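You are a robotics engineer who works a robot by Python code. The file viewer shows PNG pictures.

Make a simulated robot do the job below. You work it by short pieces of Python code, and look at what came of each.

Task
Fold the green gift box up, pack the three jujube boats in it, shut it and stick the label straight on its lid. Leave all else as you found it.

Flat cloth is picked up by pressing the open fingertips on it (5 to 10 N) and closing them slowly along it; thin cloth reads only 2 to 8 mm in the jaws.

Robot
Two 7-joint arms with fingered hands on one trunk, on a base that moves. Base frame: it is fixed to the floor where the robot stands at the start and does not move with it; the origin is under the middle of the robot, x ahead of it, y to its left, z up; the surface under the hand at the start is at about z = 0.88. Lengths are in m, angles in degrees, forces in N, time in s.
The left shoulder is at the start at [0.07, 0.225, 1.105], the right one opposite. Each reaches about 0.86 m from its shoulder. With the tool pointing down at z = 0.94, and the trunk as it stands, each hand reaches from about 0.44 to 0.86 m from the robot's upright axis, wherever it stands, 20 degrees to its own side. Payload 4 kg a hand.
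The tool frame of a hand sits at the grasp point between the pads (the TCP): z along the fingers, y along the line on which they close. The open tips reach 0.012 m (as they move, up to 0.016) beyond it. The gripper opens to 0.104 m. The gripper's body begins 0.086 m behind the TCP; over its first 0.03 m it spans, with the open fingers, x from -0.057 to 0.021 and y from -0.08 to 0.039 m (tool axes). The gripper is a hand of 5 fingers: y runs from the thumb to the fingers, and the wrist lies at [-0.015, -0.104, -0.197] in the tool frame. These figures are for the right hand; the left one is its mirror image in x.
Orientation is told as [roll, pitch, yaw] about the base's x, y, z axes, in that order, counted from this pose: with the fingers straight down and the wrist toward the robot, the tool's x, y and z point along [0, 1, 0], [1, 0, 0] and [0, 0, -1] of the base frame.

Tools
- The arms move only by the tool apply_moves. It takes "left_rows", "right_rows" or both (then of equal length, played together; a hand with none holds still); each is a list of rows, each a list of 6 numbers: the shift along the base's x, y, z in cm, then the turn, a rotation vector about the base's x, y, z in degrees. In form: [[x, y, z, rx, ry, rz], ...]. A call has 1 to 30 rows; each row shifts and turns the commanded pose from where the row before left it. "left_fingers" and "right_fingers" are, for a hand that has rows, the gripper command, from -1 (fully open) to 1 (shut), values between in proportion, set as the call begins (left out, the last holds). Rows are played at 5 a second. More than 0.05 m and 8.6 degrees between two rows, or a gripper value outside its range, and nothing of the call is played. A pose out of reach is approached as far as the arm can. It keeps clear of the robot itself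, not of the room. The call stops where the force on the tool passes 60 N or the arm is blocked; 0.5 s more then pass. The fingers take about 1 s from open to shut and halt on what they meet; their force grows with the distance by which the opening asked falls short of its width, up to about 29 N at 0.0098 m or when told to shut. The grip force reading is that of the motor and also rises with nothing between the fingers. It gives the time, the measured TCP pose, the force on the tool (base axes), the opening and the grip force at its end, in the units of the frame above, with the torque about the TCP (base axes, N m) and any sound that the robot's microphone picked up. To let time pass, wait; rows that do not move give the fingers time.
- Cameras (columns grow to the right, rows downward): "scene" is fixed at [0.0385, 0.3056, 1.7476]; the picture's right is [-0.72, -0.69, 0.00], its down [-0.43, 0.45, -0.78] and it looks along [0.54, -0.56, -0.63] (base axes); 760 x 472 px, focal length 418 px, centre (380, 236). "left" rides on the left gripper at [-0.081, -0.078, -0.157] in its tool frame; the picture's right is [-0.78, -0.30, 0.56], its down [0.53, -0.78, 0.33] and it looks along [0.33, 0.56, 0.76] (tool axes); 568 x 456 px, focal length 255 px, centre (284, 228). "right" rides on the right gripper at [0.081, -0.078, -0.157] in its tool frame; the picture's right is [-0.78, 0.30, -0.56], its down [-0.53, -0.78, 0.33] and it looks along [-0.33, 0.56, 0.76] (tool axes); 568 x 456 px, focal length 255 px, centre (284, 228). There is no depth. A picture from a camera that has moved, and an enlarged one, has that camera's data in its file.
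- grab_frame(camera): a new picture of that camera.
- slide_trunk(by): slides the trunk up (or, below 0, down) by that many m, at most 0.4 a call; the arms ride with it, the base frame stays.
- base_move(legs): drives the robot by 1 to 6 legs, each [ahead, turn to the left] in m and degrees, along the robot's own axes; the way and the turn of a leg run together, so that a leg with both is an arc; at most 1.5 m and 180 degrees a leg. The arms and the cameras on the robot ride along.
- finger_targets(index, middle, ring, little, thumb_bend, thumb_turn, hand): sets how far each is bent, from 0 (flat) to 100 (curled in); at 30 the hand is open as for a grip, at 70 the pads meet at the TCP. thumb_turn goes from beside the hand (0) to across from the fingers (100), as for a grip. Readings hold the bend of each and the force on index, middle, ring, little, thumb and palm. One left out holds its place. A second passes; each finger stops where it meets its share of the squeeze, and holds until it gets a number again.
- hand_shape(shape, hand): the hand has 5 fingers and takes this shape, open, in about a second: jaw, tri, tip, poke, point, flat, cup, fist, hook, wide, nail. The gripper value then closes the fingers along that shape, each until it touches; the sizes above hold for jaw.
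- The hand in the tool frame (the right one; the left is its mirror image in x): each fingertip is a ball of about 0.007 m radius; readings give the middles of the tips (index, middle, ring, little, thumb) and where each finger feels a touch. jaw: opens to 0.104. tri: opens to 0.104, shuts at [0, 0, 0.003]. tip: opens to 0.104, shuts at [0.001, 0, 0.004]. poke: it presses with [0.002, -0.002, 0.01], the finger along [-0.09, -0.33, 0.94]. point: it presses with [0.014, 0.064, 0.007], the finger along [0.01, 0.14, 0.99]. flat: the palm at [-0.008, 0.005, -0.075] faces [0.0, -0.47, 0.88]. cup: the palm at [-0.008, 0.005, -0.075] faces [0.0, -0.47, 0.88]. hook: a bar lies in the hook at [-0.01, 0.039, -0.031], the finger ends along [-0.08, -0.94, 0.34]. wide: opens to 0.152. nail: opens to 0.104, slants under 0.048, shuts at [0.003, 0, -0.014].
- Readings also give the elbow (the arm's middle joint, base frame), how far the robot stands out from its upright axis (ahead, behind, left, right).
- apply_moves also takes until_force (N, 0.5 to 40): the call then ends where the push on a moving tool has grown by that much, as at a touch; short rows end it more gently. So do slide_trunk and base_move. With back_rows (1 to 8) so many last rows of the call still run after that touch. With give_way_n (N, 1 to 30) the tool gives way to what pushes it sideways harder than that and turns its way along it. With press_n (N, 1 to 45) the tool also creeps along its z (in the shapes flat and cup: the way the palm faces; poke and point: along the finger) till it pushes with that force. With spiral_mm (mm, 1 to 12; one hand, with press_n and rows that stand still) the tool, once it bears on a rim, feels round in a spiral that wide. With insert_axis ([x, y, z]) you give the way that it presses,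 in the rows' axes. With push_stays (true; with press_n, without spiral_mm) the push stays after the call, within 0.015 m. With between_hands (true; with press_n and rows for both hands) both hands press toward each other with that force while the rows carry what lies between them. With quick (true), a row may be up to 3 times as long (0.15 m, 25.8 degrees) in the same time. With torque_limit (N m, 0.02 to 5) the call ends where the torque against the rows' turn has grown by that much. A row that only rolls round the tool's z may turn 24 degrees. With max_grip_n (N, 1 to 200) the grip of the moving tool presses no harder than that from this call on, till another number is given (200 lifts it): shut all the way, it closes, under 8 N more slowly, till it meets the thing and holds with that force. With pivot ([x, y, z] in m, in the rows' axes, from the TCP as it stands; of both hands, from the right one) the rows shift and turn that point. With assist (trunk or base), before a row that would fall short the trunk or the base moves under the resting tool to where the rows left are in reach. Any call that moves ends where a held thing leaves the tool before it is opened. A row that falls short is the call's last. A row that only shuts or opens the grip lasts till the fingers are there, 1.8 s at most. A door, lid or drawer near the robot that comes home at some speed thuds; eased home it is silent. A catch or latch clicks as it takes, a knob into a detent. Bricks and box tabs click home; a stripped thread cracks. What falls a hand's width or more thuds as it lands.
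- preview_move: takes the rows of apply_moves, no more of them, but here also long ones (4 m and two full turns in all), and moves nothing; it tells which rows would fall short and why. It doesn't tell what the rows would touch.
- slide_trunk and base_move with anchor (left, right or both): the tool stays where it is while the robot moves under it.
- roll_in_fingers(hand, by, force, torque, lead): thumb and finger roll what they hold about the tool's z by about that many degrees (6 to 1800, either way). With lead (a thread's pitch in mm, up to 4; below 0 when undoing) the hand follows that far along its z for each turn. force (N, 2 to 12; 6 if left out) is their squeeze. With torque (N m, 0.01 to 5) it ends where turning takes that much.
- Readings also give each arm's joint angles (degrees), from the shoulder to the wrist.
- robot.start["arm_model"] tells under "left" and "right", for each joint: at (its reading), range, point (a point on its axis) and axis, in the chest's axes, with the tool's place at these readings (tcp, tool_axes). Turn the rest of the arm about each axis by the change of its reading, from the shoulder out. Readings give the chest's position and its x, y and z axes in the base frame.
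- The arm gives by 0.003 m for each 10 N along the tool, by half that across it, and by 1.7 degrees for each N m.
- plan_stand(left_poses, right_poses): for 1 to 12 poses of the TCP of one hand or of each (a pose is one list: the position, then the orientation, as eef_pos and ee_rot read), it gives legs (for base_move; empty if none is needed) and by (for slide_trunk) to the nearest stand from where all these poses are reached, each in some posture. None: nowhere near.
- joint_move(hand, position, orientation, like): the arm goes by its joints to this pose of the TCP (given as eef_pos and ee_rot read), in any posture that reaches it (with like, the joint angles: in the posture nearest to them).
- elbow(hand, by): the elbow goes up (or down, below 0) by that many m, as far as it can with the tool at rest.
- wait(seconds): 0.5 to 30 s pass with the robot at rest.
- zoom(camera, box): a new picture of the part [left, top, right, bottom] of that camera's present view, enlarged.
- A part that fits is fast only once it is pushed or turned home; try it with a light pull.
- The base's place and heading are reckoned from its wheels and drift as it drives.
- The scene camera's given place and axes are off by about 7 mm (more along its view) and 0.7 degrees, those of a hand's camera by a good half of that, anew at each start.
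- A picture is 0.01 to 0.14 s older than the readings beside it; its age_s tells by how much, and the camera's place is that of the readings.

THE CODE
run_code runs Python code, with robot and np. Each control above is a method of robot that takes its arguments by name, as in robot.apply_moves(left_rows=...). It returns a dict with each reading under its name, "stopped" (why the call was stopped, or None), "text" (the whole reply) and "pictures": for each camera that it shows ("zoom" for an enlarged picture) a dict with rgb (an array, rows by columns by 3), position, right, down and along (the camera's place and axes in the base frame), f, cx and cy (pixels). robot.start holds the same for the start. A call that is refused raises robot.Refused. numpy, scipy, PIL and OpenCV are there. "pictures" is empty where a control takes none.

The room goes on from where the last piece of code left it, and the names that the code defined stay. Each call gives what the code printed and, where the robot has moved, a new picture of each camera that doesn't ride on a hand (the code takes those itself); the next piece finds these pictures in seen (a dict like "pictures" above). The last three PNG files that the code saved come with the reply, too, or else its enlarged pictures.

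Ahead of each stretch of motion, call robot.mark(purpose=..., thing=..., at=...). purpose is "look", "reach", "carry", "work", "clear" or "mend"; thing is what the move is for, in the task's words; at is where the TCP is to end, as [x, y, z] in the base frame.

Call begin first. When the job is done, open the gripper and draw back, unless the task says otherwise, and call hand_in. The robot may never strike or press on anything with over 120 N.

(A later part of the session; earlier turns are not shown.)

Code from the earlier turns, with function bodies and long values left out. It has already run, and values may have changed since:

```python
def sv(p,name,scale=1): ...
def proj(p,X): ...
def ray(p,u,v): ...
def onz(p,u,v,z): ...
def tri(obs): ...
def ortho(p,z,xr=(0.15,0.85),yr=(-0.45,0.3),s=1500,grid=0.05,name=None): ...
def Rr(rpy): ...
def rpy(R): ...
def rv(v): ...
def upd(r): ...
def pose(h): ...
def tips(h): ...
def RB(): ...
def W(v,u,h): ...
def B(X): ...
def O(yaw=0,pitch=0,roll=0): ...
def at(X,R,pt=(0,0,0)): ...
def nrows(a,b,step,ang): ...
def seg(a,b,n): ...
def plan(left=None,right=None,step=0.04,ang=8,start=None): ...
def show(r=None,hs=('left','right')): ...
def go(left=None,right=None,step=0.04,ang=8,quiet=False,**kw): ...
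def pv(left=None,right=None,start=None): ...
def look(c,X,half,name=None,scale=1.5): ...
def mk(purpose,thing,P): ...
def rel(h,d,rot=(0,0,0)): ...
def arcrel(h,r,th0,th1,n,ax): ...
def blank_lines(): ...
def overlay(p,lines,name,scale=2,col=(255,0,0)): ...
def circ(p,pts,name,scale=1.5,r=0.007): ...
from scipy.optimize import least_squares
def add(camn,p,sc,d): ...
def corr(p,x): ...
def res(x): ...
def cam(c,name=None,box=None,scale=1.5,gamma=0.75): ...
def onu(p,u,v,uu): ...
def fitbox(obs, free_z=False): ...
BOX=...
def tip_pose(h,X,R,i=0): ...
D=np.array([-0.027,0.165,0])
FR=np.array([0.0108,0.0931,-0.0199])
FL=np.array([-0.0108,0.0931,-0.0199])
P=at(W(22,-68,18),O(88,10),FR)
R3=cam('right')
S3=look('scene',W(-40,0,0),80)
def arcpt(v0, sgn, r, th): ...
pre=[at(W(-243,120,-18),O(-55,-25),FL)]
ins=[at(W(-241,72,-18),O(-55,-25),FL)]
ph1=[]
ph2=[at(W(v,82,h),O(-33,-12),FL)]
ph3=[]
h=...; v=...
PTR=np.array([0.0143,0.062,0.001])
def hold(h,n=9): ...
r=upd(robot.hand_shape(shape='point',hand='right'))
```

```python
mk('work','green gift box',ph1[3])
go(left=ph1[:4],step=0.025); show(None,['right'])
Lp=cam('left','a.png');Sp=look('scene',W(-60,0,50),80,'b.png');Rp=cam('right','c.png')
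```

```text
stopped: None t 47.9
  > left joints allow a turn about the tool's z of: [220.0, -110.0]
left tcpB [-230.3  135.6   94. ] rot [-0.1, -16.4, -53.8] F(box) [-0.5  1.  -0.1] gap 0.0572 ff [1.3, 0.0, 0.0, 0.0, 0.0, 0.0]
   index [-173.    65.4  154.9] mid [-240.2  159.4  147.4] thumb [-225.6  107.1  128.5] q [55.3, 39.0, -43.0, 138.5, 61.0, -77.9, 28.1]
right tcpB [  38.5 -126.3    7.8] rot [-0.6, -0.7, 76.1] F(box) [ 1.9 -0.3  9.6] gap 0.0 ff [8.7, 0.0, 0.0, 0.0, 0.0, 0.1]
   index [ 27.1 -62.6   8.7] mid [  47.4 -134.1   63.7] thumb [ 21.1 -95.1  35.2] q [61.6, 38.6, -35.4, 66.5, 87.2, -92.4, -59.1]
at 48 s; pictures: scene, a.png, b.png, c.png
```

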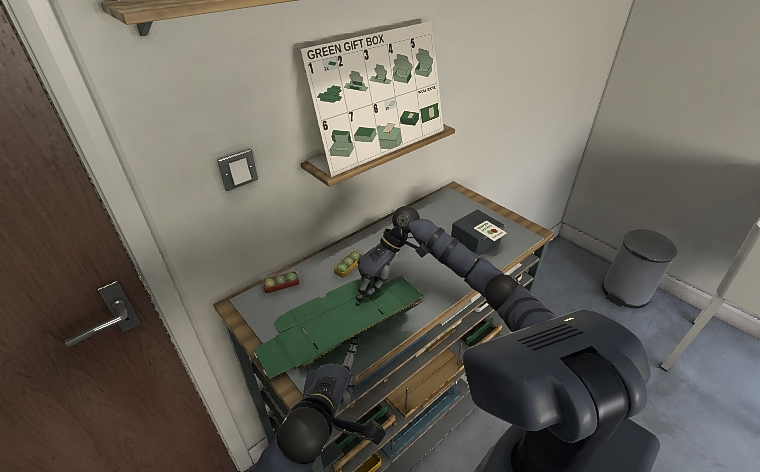

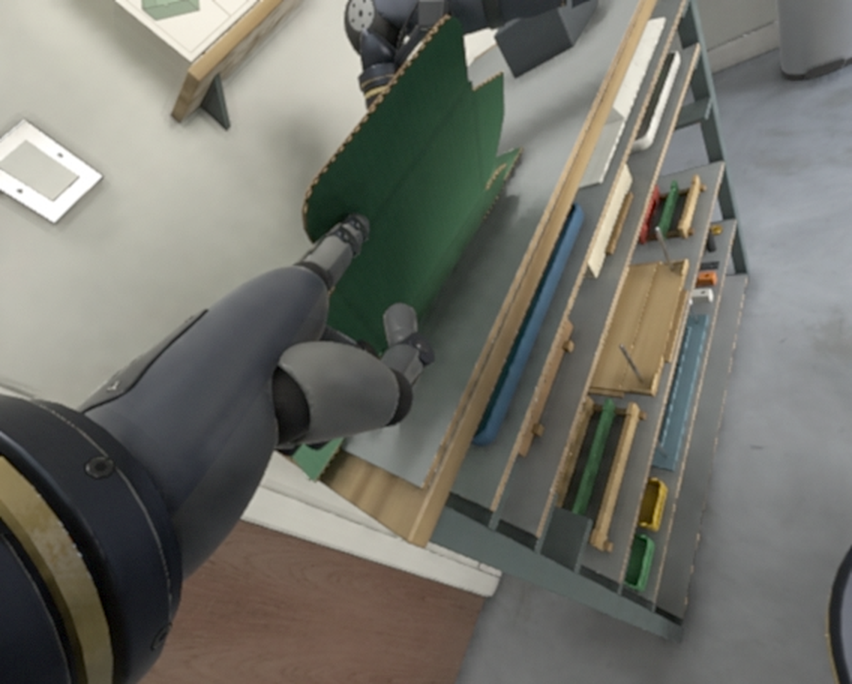

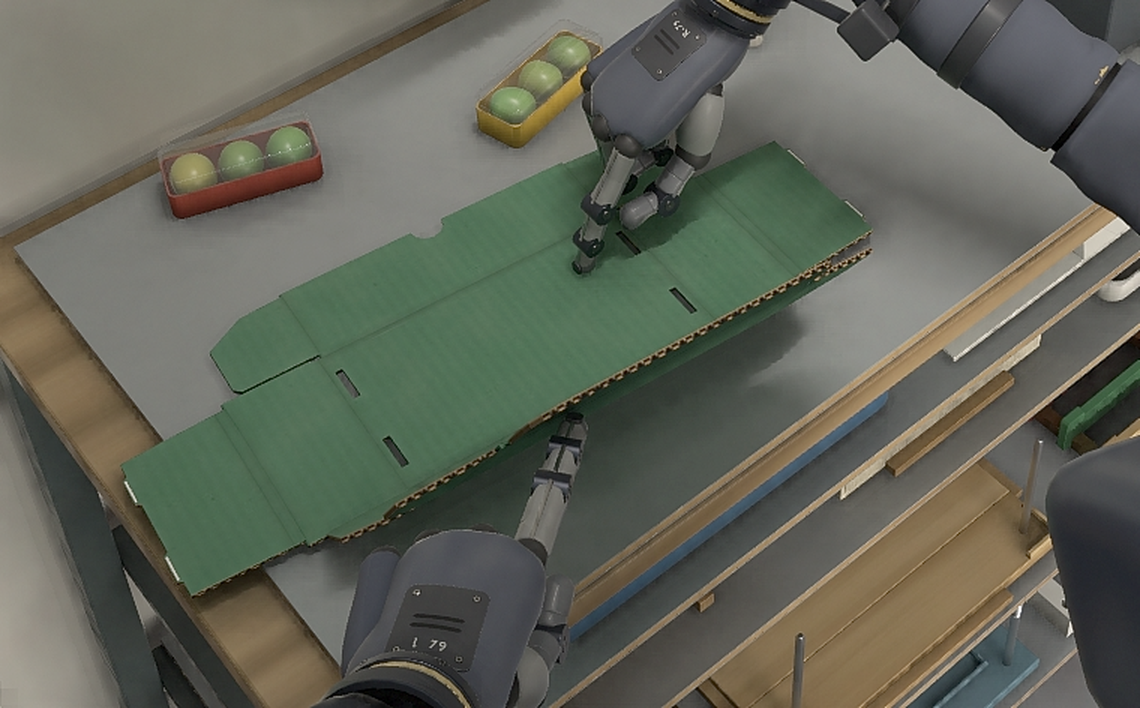

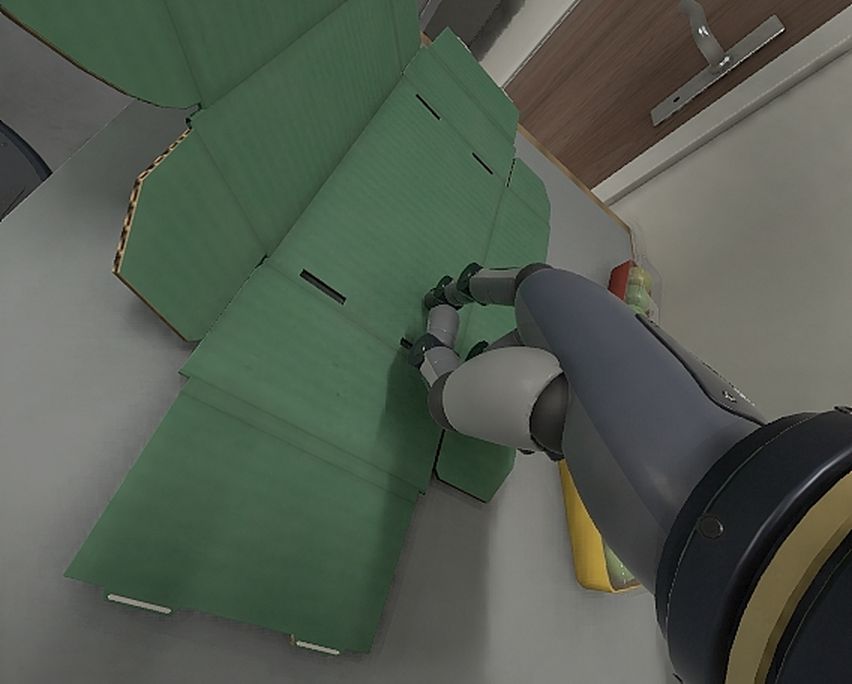

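```python
A0=dict(f=0,b=0,l=0,t=0,dL=0,dR=0,eFL=0,eFR=0,eBL=0,eBR=0,sL=0,sL2=0,sL3=0,sR=0,sR2=0,sR3=0,tx=0,ty=0,dz=0)
ANG=dict(A0)
def hinge(p0,ax,a):
    R=rv(np.array(ax,float)*a); p0=np.array(p0,float)
    return lambda X:(np.asarray(X,float)-p0)@R.T+p0
def model(A):
    P={};Ls=[]
    Rg=rv([A['tx'],A['ty'],0]); G=lambda X:np.asarray(X,float)@Rg.T+[0,0,A['dz']]
    def poly(T,pts,close=True):
        X=T(np.array([(a,b,0) for _,a,b in pts],float))
        for (n,_,_),x in zip(pts,X):
            if n: P[n]=x
        Ls.append(list(X)+([X[0]] if close else []))
    def comp(*fs):
        def f(X):
            for g in fs[::-1]: X=g(X)
            return X
        return f
    Tf=comp(G,hinge((59.5,0,0),(0,-1,0),A['f'])); Tb=comp(G,hinge((-59.5,0,0),(0,1,0),A['b']))
    Tl=comp(Tb,hinge((-117,0,0),(0,1,0),A['l'])); Tt=comp(Tl,hinge((-227.5,0,0),(0,1,0),A['t']))
    poly(G,[('cFL',59.5,101),('cFR',59.5,-101),('cBR',-59.5,-101),('cBL',-59.5,101)])
    poly(Tf,[('',59.5,100.5),('FtopL',116.2,100.5),('nL',116.2,11.5),('',108,0),('nR',116.2,-11.5),('FtopR',116.2,-100.5),('',59.5,-100.5)])
    poly(Tb,[('',-59.5,100.5),('BtopL',-116.5,100.5),('BtopR',-116.5,-100.5),('',-59.5,-100.5)])
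    poly(Tl,[('lid0L',-119,93),('lidtipL',-227.5,93),('lidtipR',-227.5,-93),('lid0R',-119,-93)])
    poly(Tt,[('',-227.5,89),('tkL0',-260,88),('tkL',-279,70),('tkR',-279,-70),('tkR0',-260,-88),('',-227.5,-89)])
    for s,n in ((1,'L'),(-1,'R')):
        for q,m,T in ((1,'F',Tf),(-1,'B',Tb)):
            poly(comp(T,hinge((0,s*100.7,0),(s,0,0),A['e'+m+n])),[('',q*115,s*100.7),('e'+m+n+'1',q*113,s*127),('e'+m+n+'2',q*98,s*153.2),('e'+m+n+'3',q*63,s*153),('',q*60,s*103)])
            poly(G,[('',q*18,s*94.7),('',q*42,s*94.7),('',q*42,s*99.3),('',q*18,s*99.3)]); P['slot'+m+n]=G([q*30,s*97,0])
        poly(comp(Tl,hinge((0,s*93,0),(s,0,0),A['d'+n])),[('',-119,s*93),('',-128,s*115),('',-145,s*130),('d'+n+'2',-175,s*141),('d'+n+'1',-203.7,s*141.4),('d'+n+'0',-221,s*95)])
        T1=comp(G,hinge((0,s*103.3,0),(s,0,0),A['s'+n])); T2=comp(T1,hinge((0,s*163,0),(s,0,0),A['s'+n+'2'])); T3=comp(T2,hinge((0,s*169,0),(s,0,0),A['s'+n+'3']))
        poly(T1,[('',58.6,s*103.3),('sideF'+n,58.6,s*163),('sideB'+n,-58.6,s*163),('',-58.6,s*103.3)])
        poly(T3,[('',54,s*169),('inF'+n,51.5,s*225.6),('inB'+n,-51.5,s*225.6),('',-54,s*169)])
        P['tabF'+n]=T3(np.array([29,s*228.,0]));P['tabB'+n]=T3(np.array([-29,s*228.,0]))
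    return P,Ls
def fit(obs,free,pose_free=False,A=None,commit=True):
    global BOX
    A=dict(ANG if A is None else A); B0=dict(BOX)
    def unpack(x):
        a=dict(A); a.update(zip(free,x[:len(free)]))
        c=B0['c'].copy(); yw=B0['yaw']
        if pose_free: c=c+np.array([x[-3],x[-2],0])/1000; yw=yw+x[-1]
        return a,c,yw
    def rs(x):
        a,c,yw=unpack(x); P,_=model(a); R=rv([0,0,yw]); out=[]
        for p,sc,d in obs:
            for n,(u,v) in d.items():
                X=c+R@P[n]/1000; out+=list((proj(p,X)-[u/sc,v/sc])*((X-p['position'])@p['along'])/p['f']*1000)
        return np.array(out+list(0.003*(x-x0)))
    x0=np.array([A[k] for k in free]+([0,0,0] if pose_free else []),float)
    s=least_squares(rs,x0+1e-3,loss='soft_l1',diff_step=None); a,c,yw=unpack(s.x)
    print({k:round(float(a[k]),1) for k in free},'c',np.round(c,4),'yaw',round(yw,1),'res',np.round(rs(s.x)[:-len(x0)],1))
    if commit: ANG.update(a); BOX=dict(c=c,yaw=yw)
    return a
def ov(p,name,scale=1.5): overlay(p,model(ANG)[1],name,scale)
ANG.update(b=45,l=10)
fit([(Rp,1.5,dict(eBR2=(115,272),eBR1=(139,179),eBR3=(186,341),lid0R=(200,106),slotBR=(323,287),inBR=(64,575),inFR=(371,653),slotBL=(427,106))),
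     (Lp,1.5,dict(dR1=(503,73),lidtipR=(470,82))),(Sp,1.5,dict(FtopL=(280,295),inBL=(190,595),slotBL=(396,451),dR1=(872,250),dL1=(330,541)))],['b','l','eBR','dL','dR','ty','tx','dz'],True,commit=True)
ov(Rp,'a.png');ov(Lp,'b.png');ov(Sp,'c.png')
```

```text
{'b': 46.8, 'l': 10.3, 'eBR': -1.0, 'dL': -17.9, 'dR': -2.5, 'ty': 1.7, 'tx': -0.4, 'dz': 4.2} c [ 0.603  -0.1465  0.8905] yaw -12.3 res [-0.2 -0.   0.6 -1.3 -0.1  0.5 -0.2 -1.2  0.4  0.2 -0.2 -0.1 -0.4  0.4
  1.   0.7  0.5 -0.   0.4  0.5 -0.9  0.   0.7  1.  -0.9  0.4 -0.8 -0.1
 38.3 -4.6]
at 48 s; pictures: a.png, b.png, c.png
```

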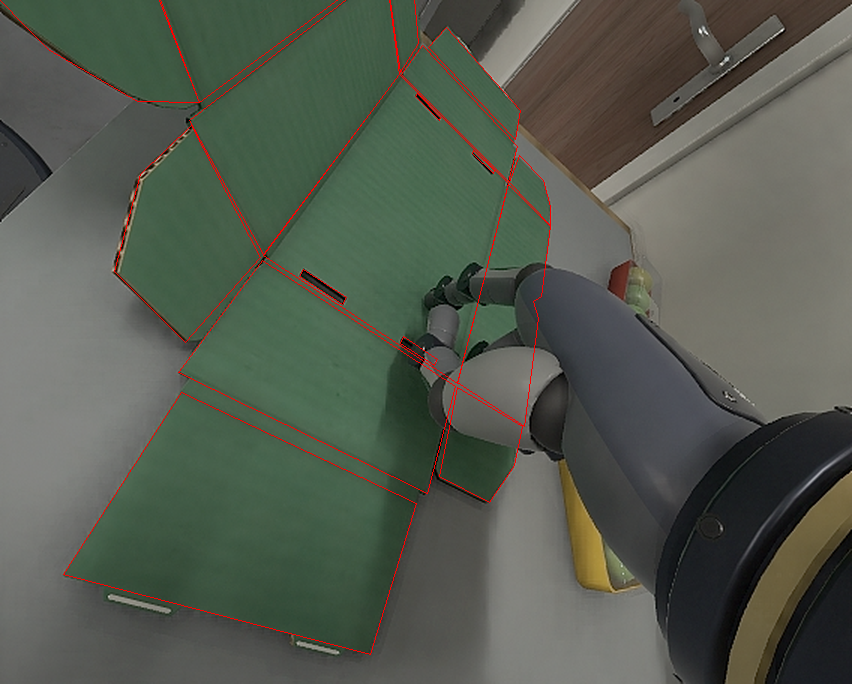

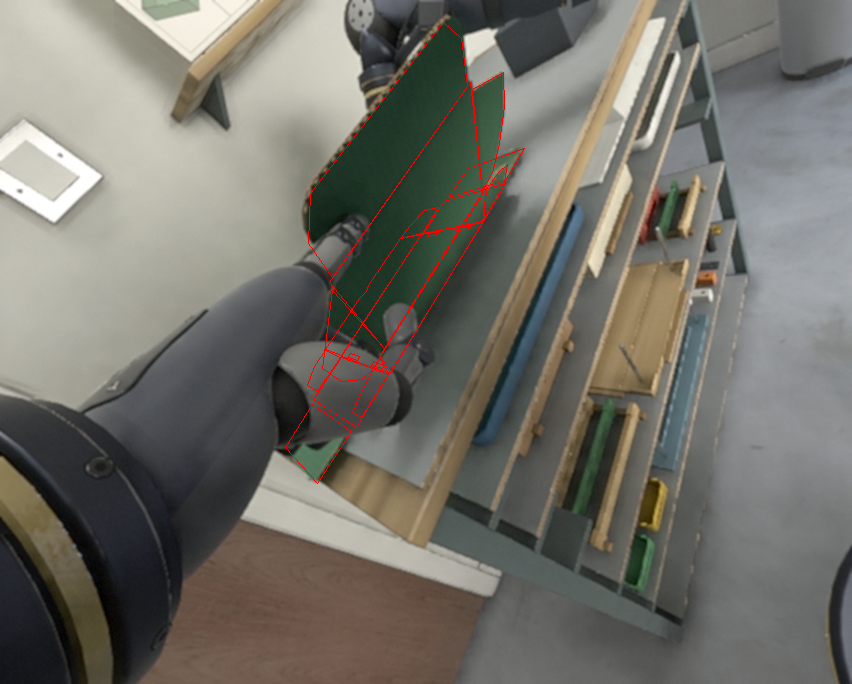

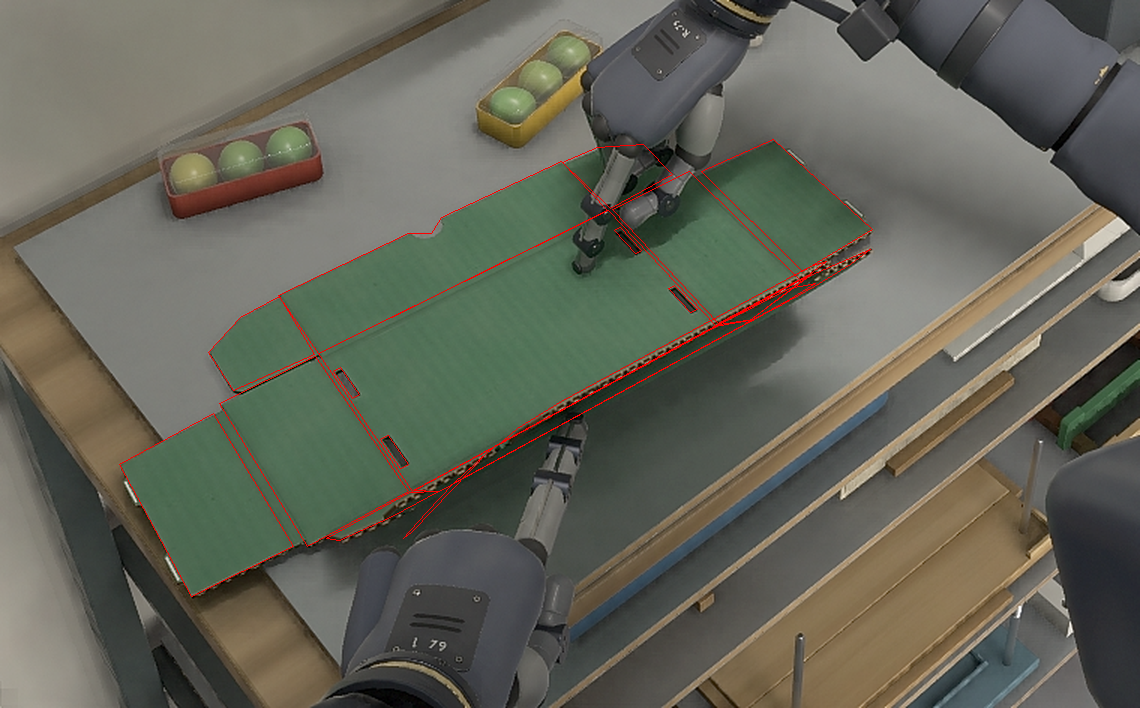

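```python
ANG.update(dL=0,dR=0,eBR=0,tx=0,ty=0,dz=0)
r=upd(robot.apply_moves(right_rows=[[0]*6]*3,press_n=15,insert_axis=[0,0,-1],push_stays=True))
w=[]
for th,yw,pt in ((68,-34,-15),(84,-26,-14)):
    v,h=arcpt(-59.5,-1,176,th); w.append(at(W(v,70,h),O(yw,pt),FL))
w+=[at(W(-80,66,110),O(-22,-13),FL),at(W(-74,62,50),O(-18,-12),FL),at(W(-58,62,50),O(-18,-10),FL),at(W(-46,62,47),O(-18,-8),FL)]
mk('work','green gift box',w[-1])
go(left=w,step=0.025); show(None,['right'])
Lp=cam('left','a.png');Sp=look('scene',W(-60,0,50),80,'b.png');Rp=cam('right','c.png')
```

```text
stopped: None t 52.1
  > left joints allow a turn about the tool's z of: [210.0, -120.0]
left tcpB [-127.6   99.4   14.7] rot [-0.1, -8.8, -30.4] F(box) [-2.  -1.9  3.3] gap 0.0512 ff [5.8, 0.0, 0.1, 0.0, 0.0, 0.0]
   index [-43.   62.7  54.4] mid [-139.5  114.9   70.7] thumb [-107.6   74.    46. ] q [57.6, 21.9, -59.6, 117.8, 34.3, -85.8, 44.9]
right tcpB [  39.4 -127.6    3.5] rot [-0.6, -1.6, 76.1] F(box) [ 1.6 -0.7 14.8] gap 0.0 ff [14.8, 0.0, 0.1, 0.0, 0.0, 0.0]
   index [ 27.3 -64.1   5.4] mid [  48.3 -136.2   59.3] thumb [ 21.7 -97.   31.4] q [60.9, 38.6, -34.9, 66.3, 87.6, -91.7, -59.7]
at 52 s; pictures: scene, a.png, b.png, c.png
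```

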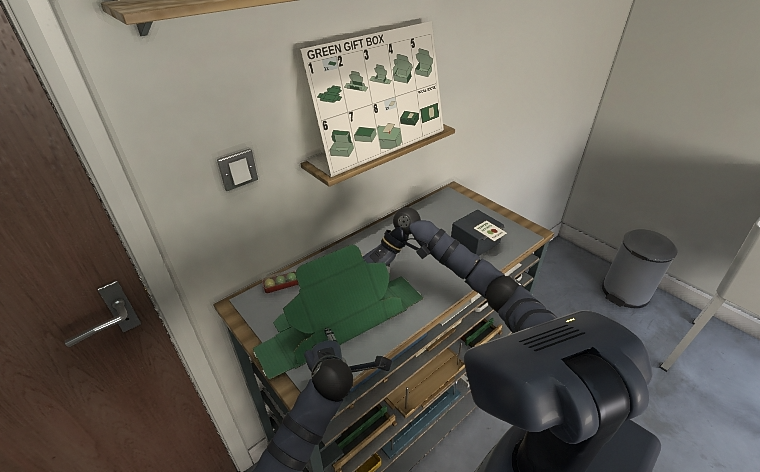

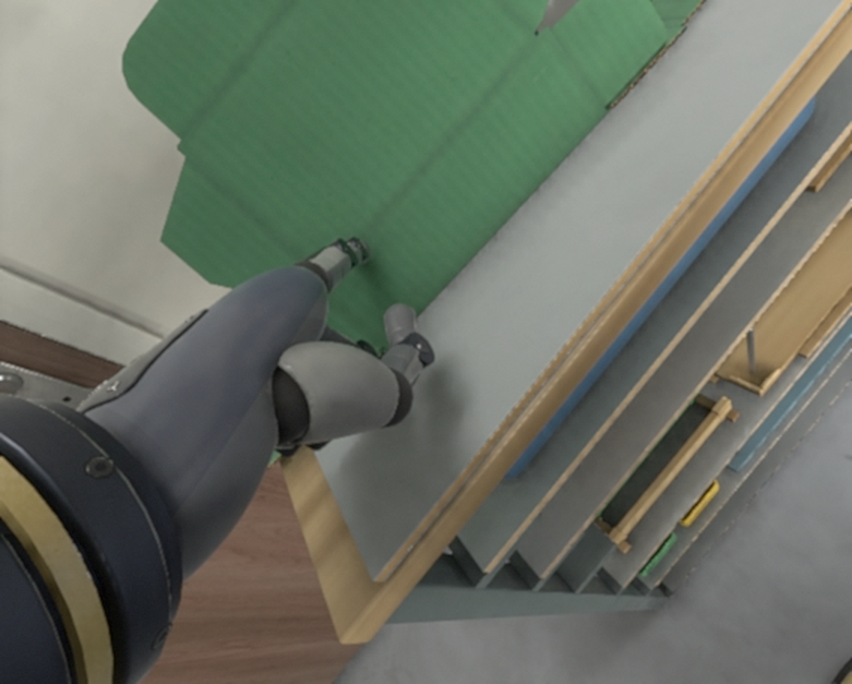

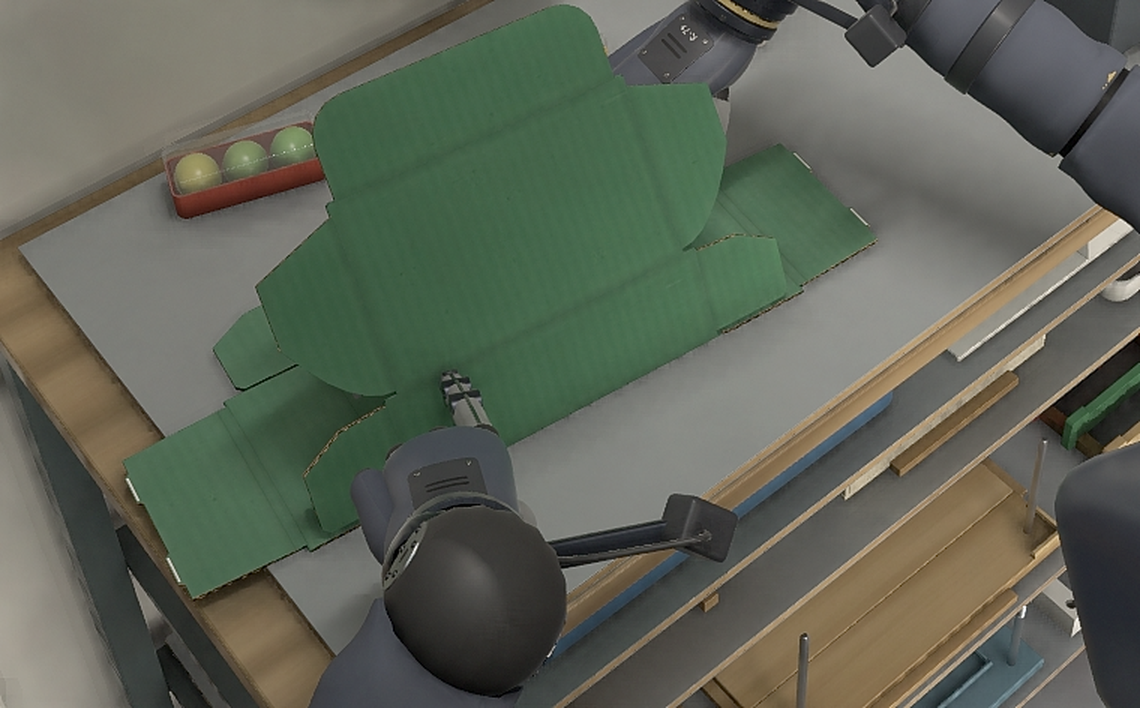

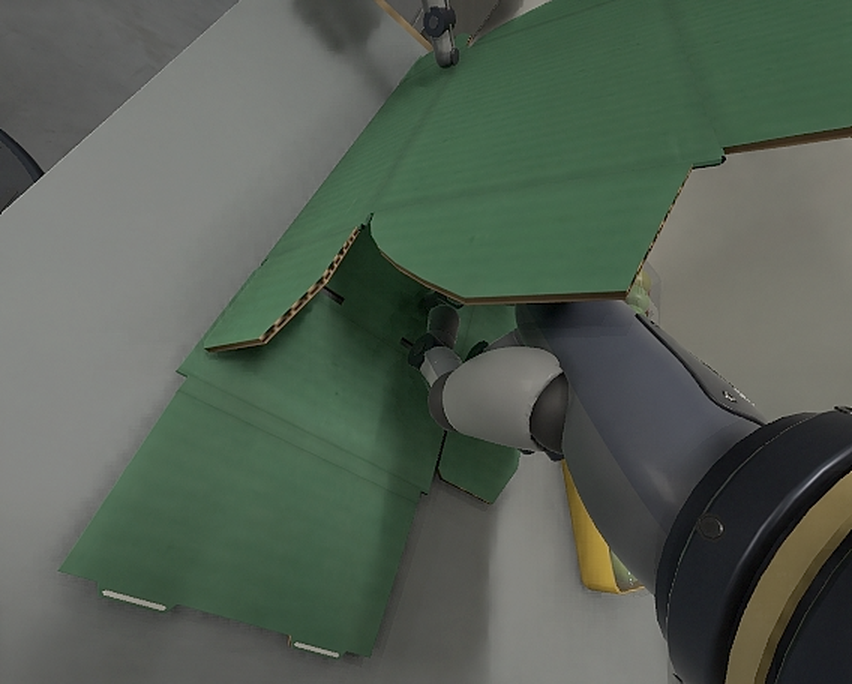

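```python
ANG.update(b=118,l=0)
fit([(Rp,1.5,dict(eBR2=(266,343),dR1=(628,294),lidtipR=(724,158),inBR=(60,571),inFR=(374,655))),
     (Sp,1.5,dict(inBL=(193,598),inFL=(124,463),inBR=(877,240),dR1=(709,85),dL1=(257,287),eBL2=(305,476),lidtipL=(327,205)))],['b','l'],True)
P=at(W(-105,100,48),O(-25,-8),FL)
mk('clear','green gift box',P)
go(left=[at(W(-80,66,52),O(-19,-9),FL),P])
Lp=cam('left','a.png');Sp=look('scene',W(-60,0,50),80,'b.png');Rp=cam('right','c.png')
```

```text
{'b': 119.3, 'l': 1.5} c [ 0.6048 -0.1462  0.8905] yaw -12.7 res [-1.8  1.9 -1.8  0.3 -1.8 -0.4  0.2  1.2 -2.   1.5 -0.4 -0.3 -1.4 -1.1
 -1.4 -0.7 -1.9 -0.6  0.1  0.8 -1.   1.1  0.1  2.2]
stopped: None t 53.5
  > left joints allow a turn about the tool's z of: [220.0, -110.0]
left tcpB [-181.7  151.1   17.3] rot [0.1, -7.4, -37.3] F(box) [-0.6 -0.3 -0.2] gap 0.051 ff [0.2, 0.1, 0.0, 0.0, 0.0, 0.1]
   index [-100.2  110.4   54.1] mid [-190.7  167.    73.7] thumb [-164.   123.1   47.8] q [54.8, 35.5, -55.0, 128.6, 45.2, -82.1, 38.2]
at 54 s; pictures: scene, a.png, b.png, c.png
```

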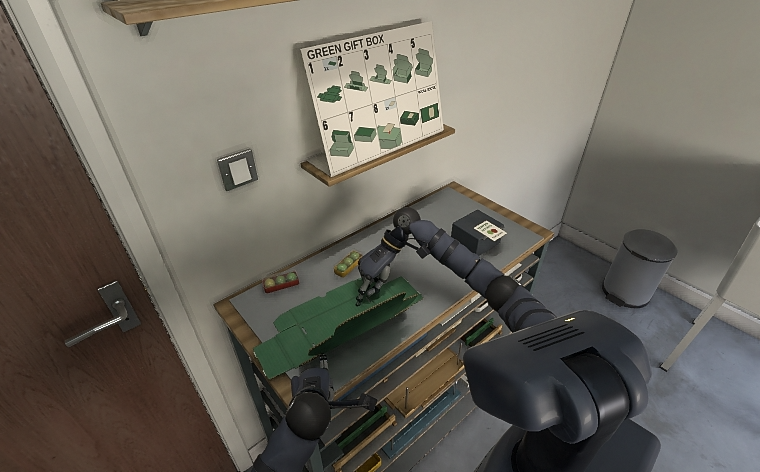

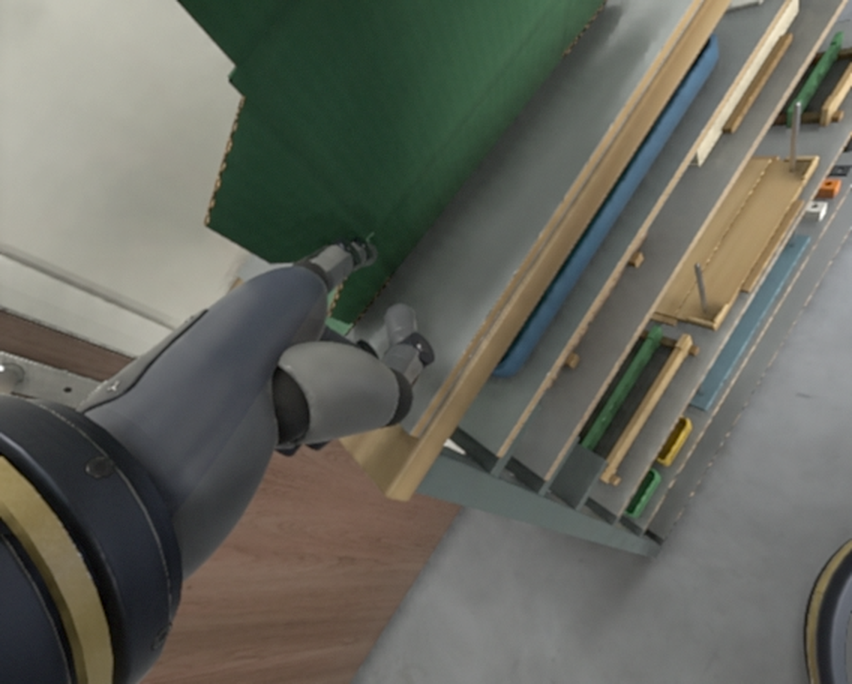

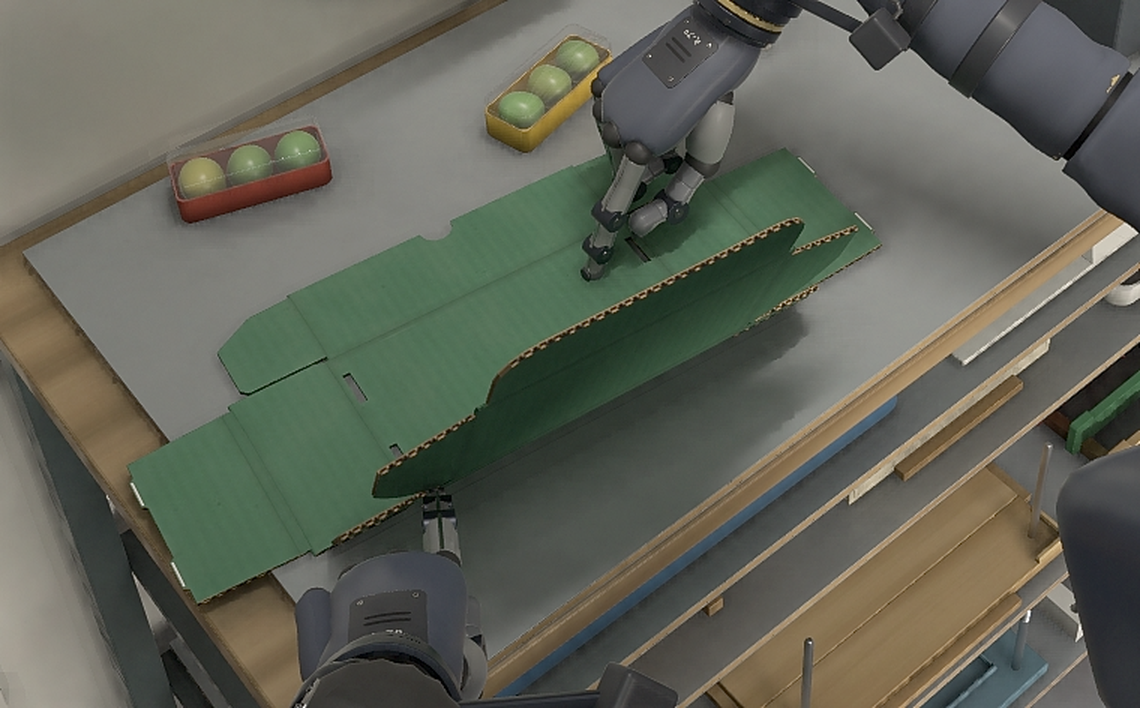

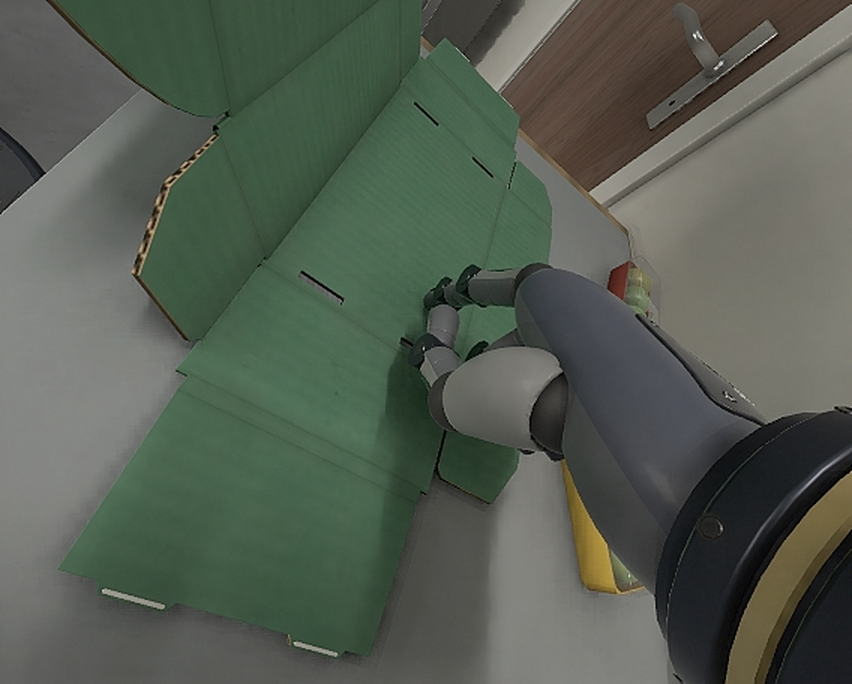

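```python
ANG.update(b=65,l=5)
fit([(Rp,1.5,dict(eBR2=(133,273),eBR1=(165,184),lid0R=(225,114),inBR=(60,570),inFR=(373,655))),
     (Sp,1.5,dict(inBL=(197,602),inFL=(128,467),inBR=(881,245),dR1=(857,229),dL1=(376,473),lidtipL=(476,409)))],['b','l'],True)
ov(Lp,'a.png');ov(Rp,'b.png')
```

```text
{'b': 57.6, 'l': 8.9} c [ 0.6043 -0.1456  0.8905] yaw -12.8 res [ 0.   1.3  0.4 -0.4 -0.5 -0.6 -0.5  0.2 -2.6  0.6 -0.5  0.5 -1.5 -0.4
 -1.1 -0.4 -0.9 -0.9  1.3  0.  -0.2  0.7]
at 54 s; pictures: a.png, b.png
```

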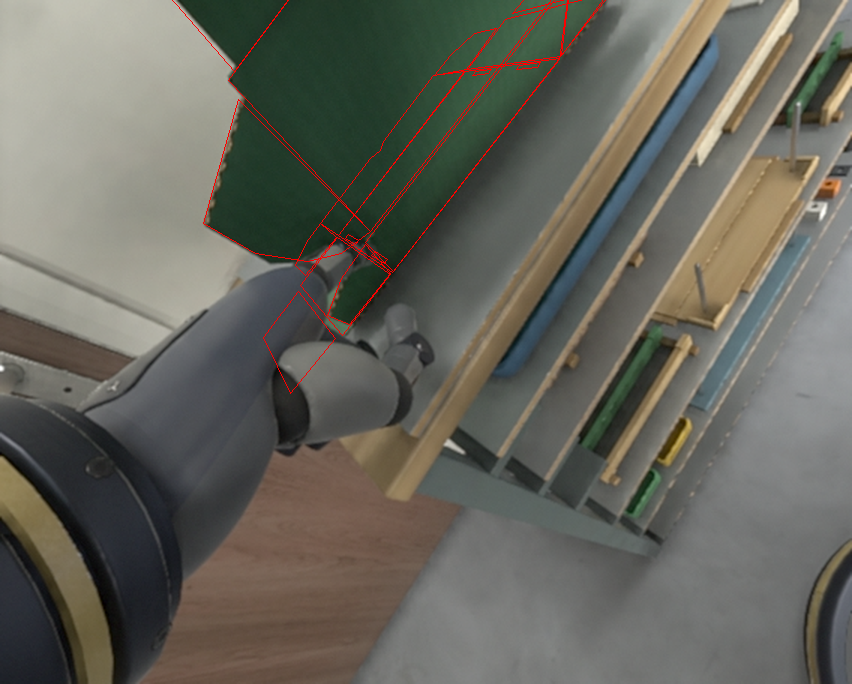

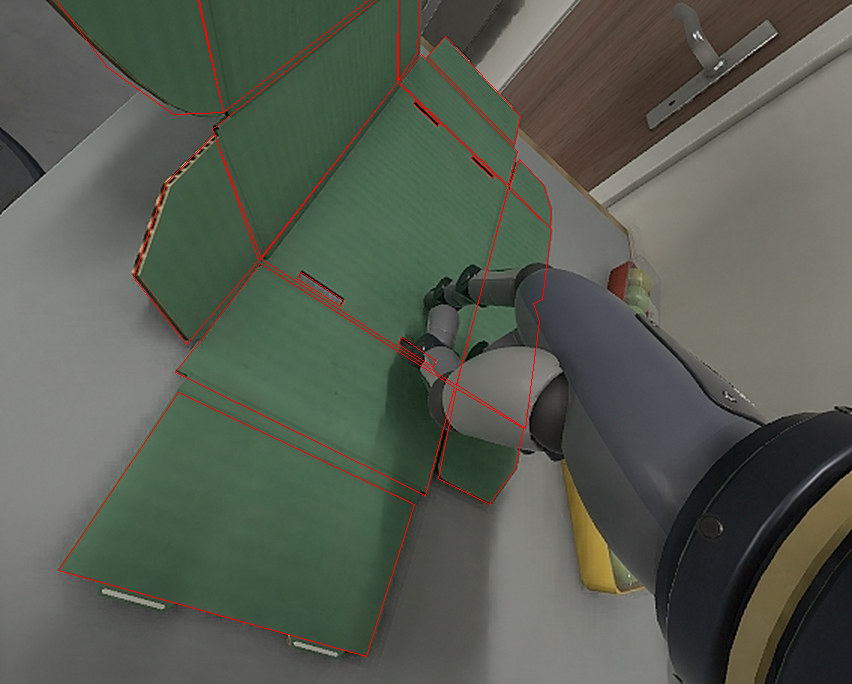

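```python
def wallpt(v0,sgn,r,th,off=10):
    t=np.radians(th); return v0+sgn*(r*np.cos(t)+off*np.sin(t)), r*np.sin(t)-off*np.cos(t)
Lw=[at(W(-116,85,38),O(-24,-10),FL),at(W(-112,-15,30),O(-20,-10),FL)]
Rw=[rel('right',[0,-4,22]),at(W(10,-180,22),O(88),PTR)]
fold=[]
for th,pt in ((62,-10),(90,-6),(115,2),(135,12),(150,20),(162,25)):
    v,h=wallpt(-59.5,-1,45,th); fold.append(at(W(v,-15,h),O(-20,pt),FL))
pv(left=Lw+fold)
mk('reach','green gift box',Lw[-1])
go(left=Lw,right=Rw)
hold('right',15)
Sp=look('scene',W(-60,0,50),80,'b.png');Rp=cam('right','c.png')
```

```text
every row is in reach
left fingertips at the last pose, as now bent (base frame): [[0.586, -0.156, 0.913], [0.532, -0.1, 0.987], [0.54, -0.087, 0.994], [0.548, -0.078, 0.998], [0.534, -0.135, 0.944]]
stopped: None t 55.7
  > left joints allow a turn about the tool's z of: [230.0, -30.0]
  > right joints allow a turn about the tool's z of: [240.0, -50.0]
left tcpB [-189.    24.6   -6.5] rot [0.0, -9.7, -33.1] F(box) [1.1 0.2 0. ] gap 0.0503 ff [0.1, 0.1, 0.0, 0.0, 0.1, 0.0]
   index [-107.8  -18.5   34.5] mid [-201.2   40.7   49.3] thumb [-170.5   -1.5   25.1] q [53.0, 13.3, -67.0, 124.4, 23.5, -92.9, 52.0]
right tcpB [  21.3 -245.8   14.6] rot [0.7, 1.9, 75.7] F(box) [ 0.1  0.  -1. ] gap 0.0959 ff [0.1, 0.0, 0.0, 0.0, 0.1, 0.1]
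   index [   9.4 -183.5   12.2] mid [  31.6 -251.    70.6] thumb [   4.2 -213.7   41. ] q [58.8, 49.6, -31.0, 66.0, 90.7, -99.3, -66.7]
stopped: None t 57.9
  > right joints allow a turn about the tool's z of: [240.0, -90.0]
right tcpB [  20.  -244.7    5.3] rot [0.6, 0.5, 75.6] F(box) [ 0.7 -3.4 11.8] gap 0.0 ff [12.1, 0.0, 0.1, 0.0, 0.0, 0.0]
   index [   7.5 -181.7    5. ] mid [  30.2 -251.3   61.2] thumb [   2.9 -213.1   32.5] q [57.5, 49.5, -30.2, 65.3, 91.4, -98.3, -67.8]
at 58 s; pictures: scene, b.png, c.png
```

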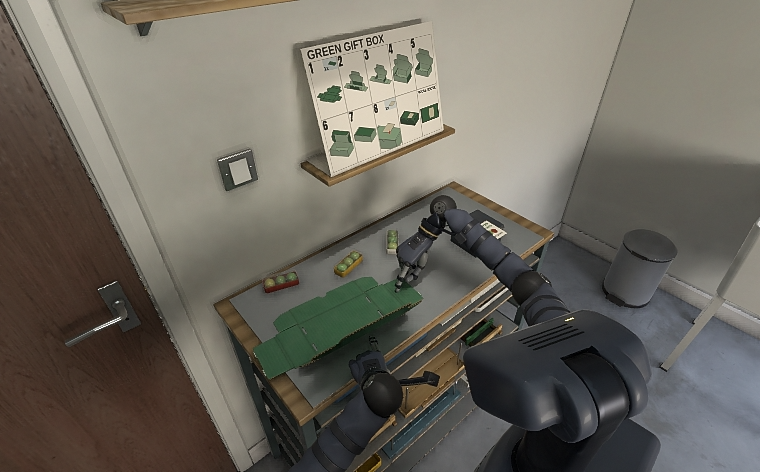

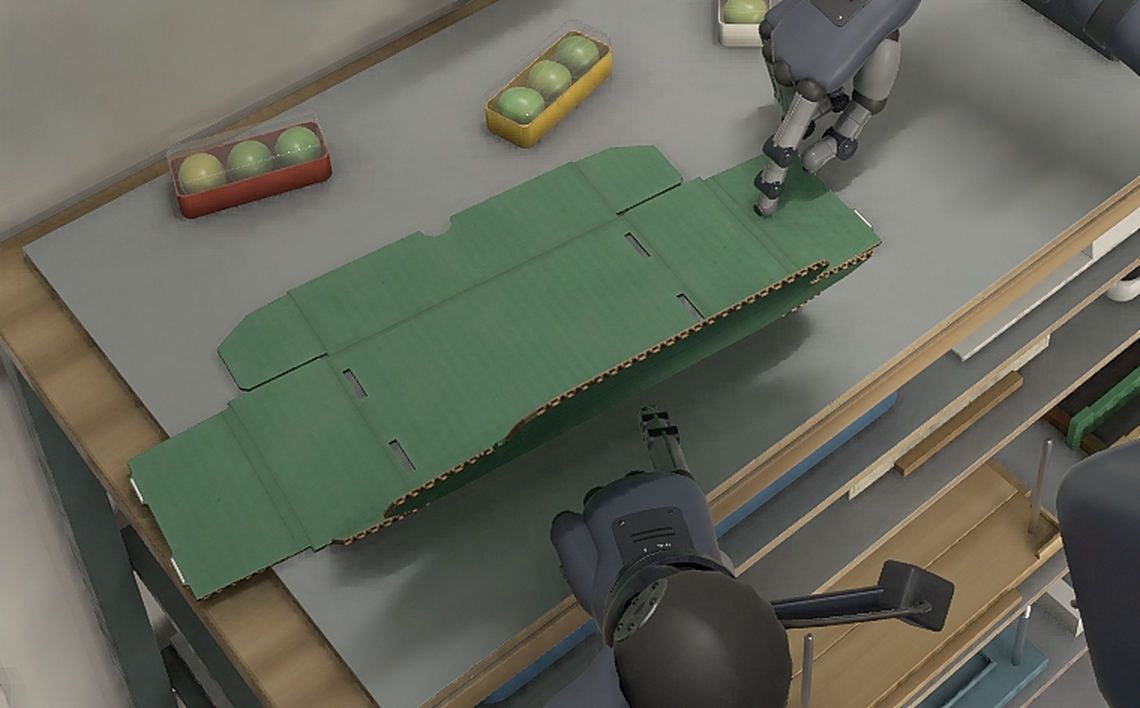

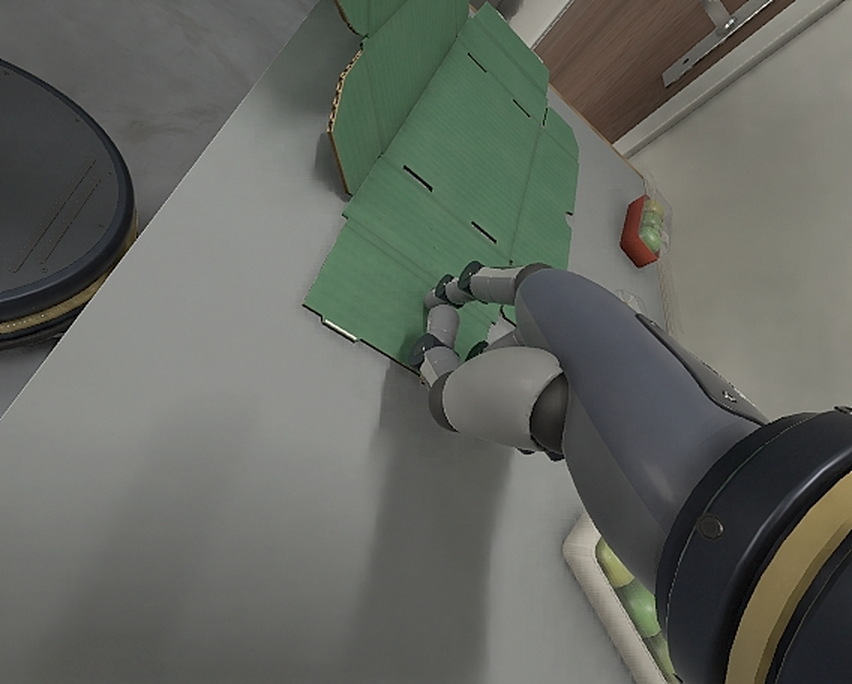

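```python
ANG.update(b=52,l=8)
fit([(Rp,1.5,dict(eBR2=(329,131),inBR=(303,304),slotBR=(418,179),slotFR=(484,232))),
     (Sp,1.5,dict(inBL=(197,598),inFL=(128,463),inBR=(881,241),dR1=(873,252),dL1=(388,510),FtopL=(288,291)))],['b','l'],True)
fold=[]
for th,pt in ((62,-10),(90,-6),(115,2),(135,12),(150,20),(162,25)):
    v,h=wallpt(-59.5,-1,45,th); fold.append(at(W(v,-15,h),O(-20,pt),FL))
mk('work','green gift box',fold[-1])
go(left=fold,step=0.025); show(None,['right'])
Sp=look('scene',W(0,0,30),80,'b.png');Rp=cam('right','c.png');Lp=cam('left','a.png')
```

```text
{'b': 53.1, 'l': 4.2} c [ 0.6042 -0.1455  0.8905] yaw -12.8 res [-0.1  0.9 -1.5 -0.1 -1.4  0.2 -1.8  1.  -0.7  0.2 -1.5 -0.7 -0.9 -0.3
 -0.1  0.7  3.5 -2.7 -1.3  1.2]
stopped: None t 59.9
  > left joints allow a turn about the tool's z of: [80.0, -70.0]
left tcpB [-106.    28.3   48. ] rot [-0.3, 24.4, -33.1] F(box) [-4.7  0.8  5.1] gap 0.0537 ff [7.0, 0.1, 0.0, 0.1, 0.0, 0.0]
   index [-14.8 -17.8  33. ] mid [-86.1  32.9 103.7] thumb [-75.   -2.2  59.5] q [82.1, -1.2, -68.6, 74.6, 68.4, -98.3, 37.3]
right tcpB [  21.1 -241.1    5.4] rot [0.3, 0.1, 75.4] F(box) [ 1.2  0.4 14.1] gap 0.0 ff [14.4, 0.0, 0.0, 0.0, 0.0, 0.1]
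   index [   8.8 -175.2    7.1] mid [  30.9 -248.1   61.3] thumb [   3.9 -209.7   32.7] q [57.2, 49.5, -30.0, 65.3, 91.5, -97.8, -67.7]
at 60 s; pictures: scene, b.png, c.png, a.png
```

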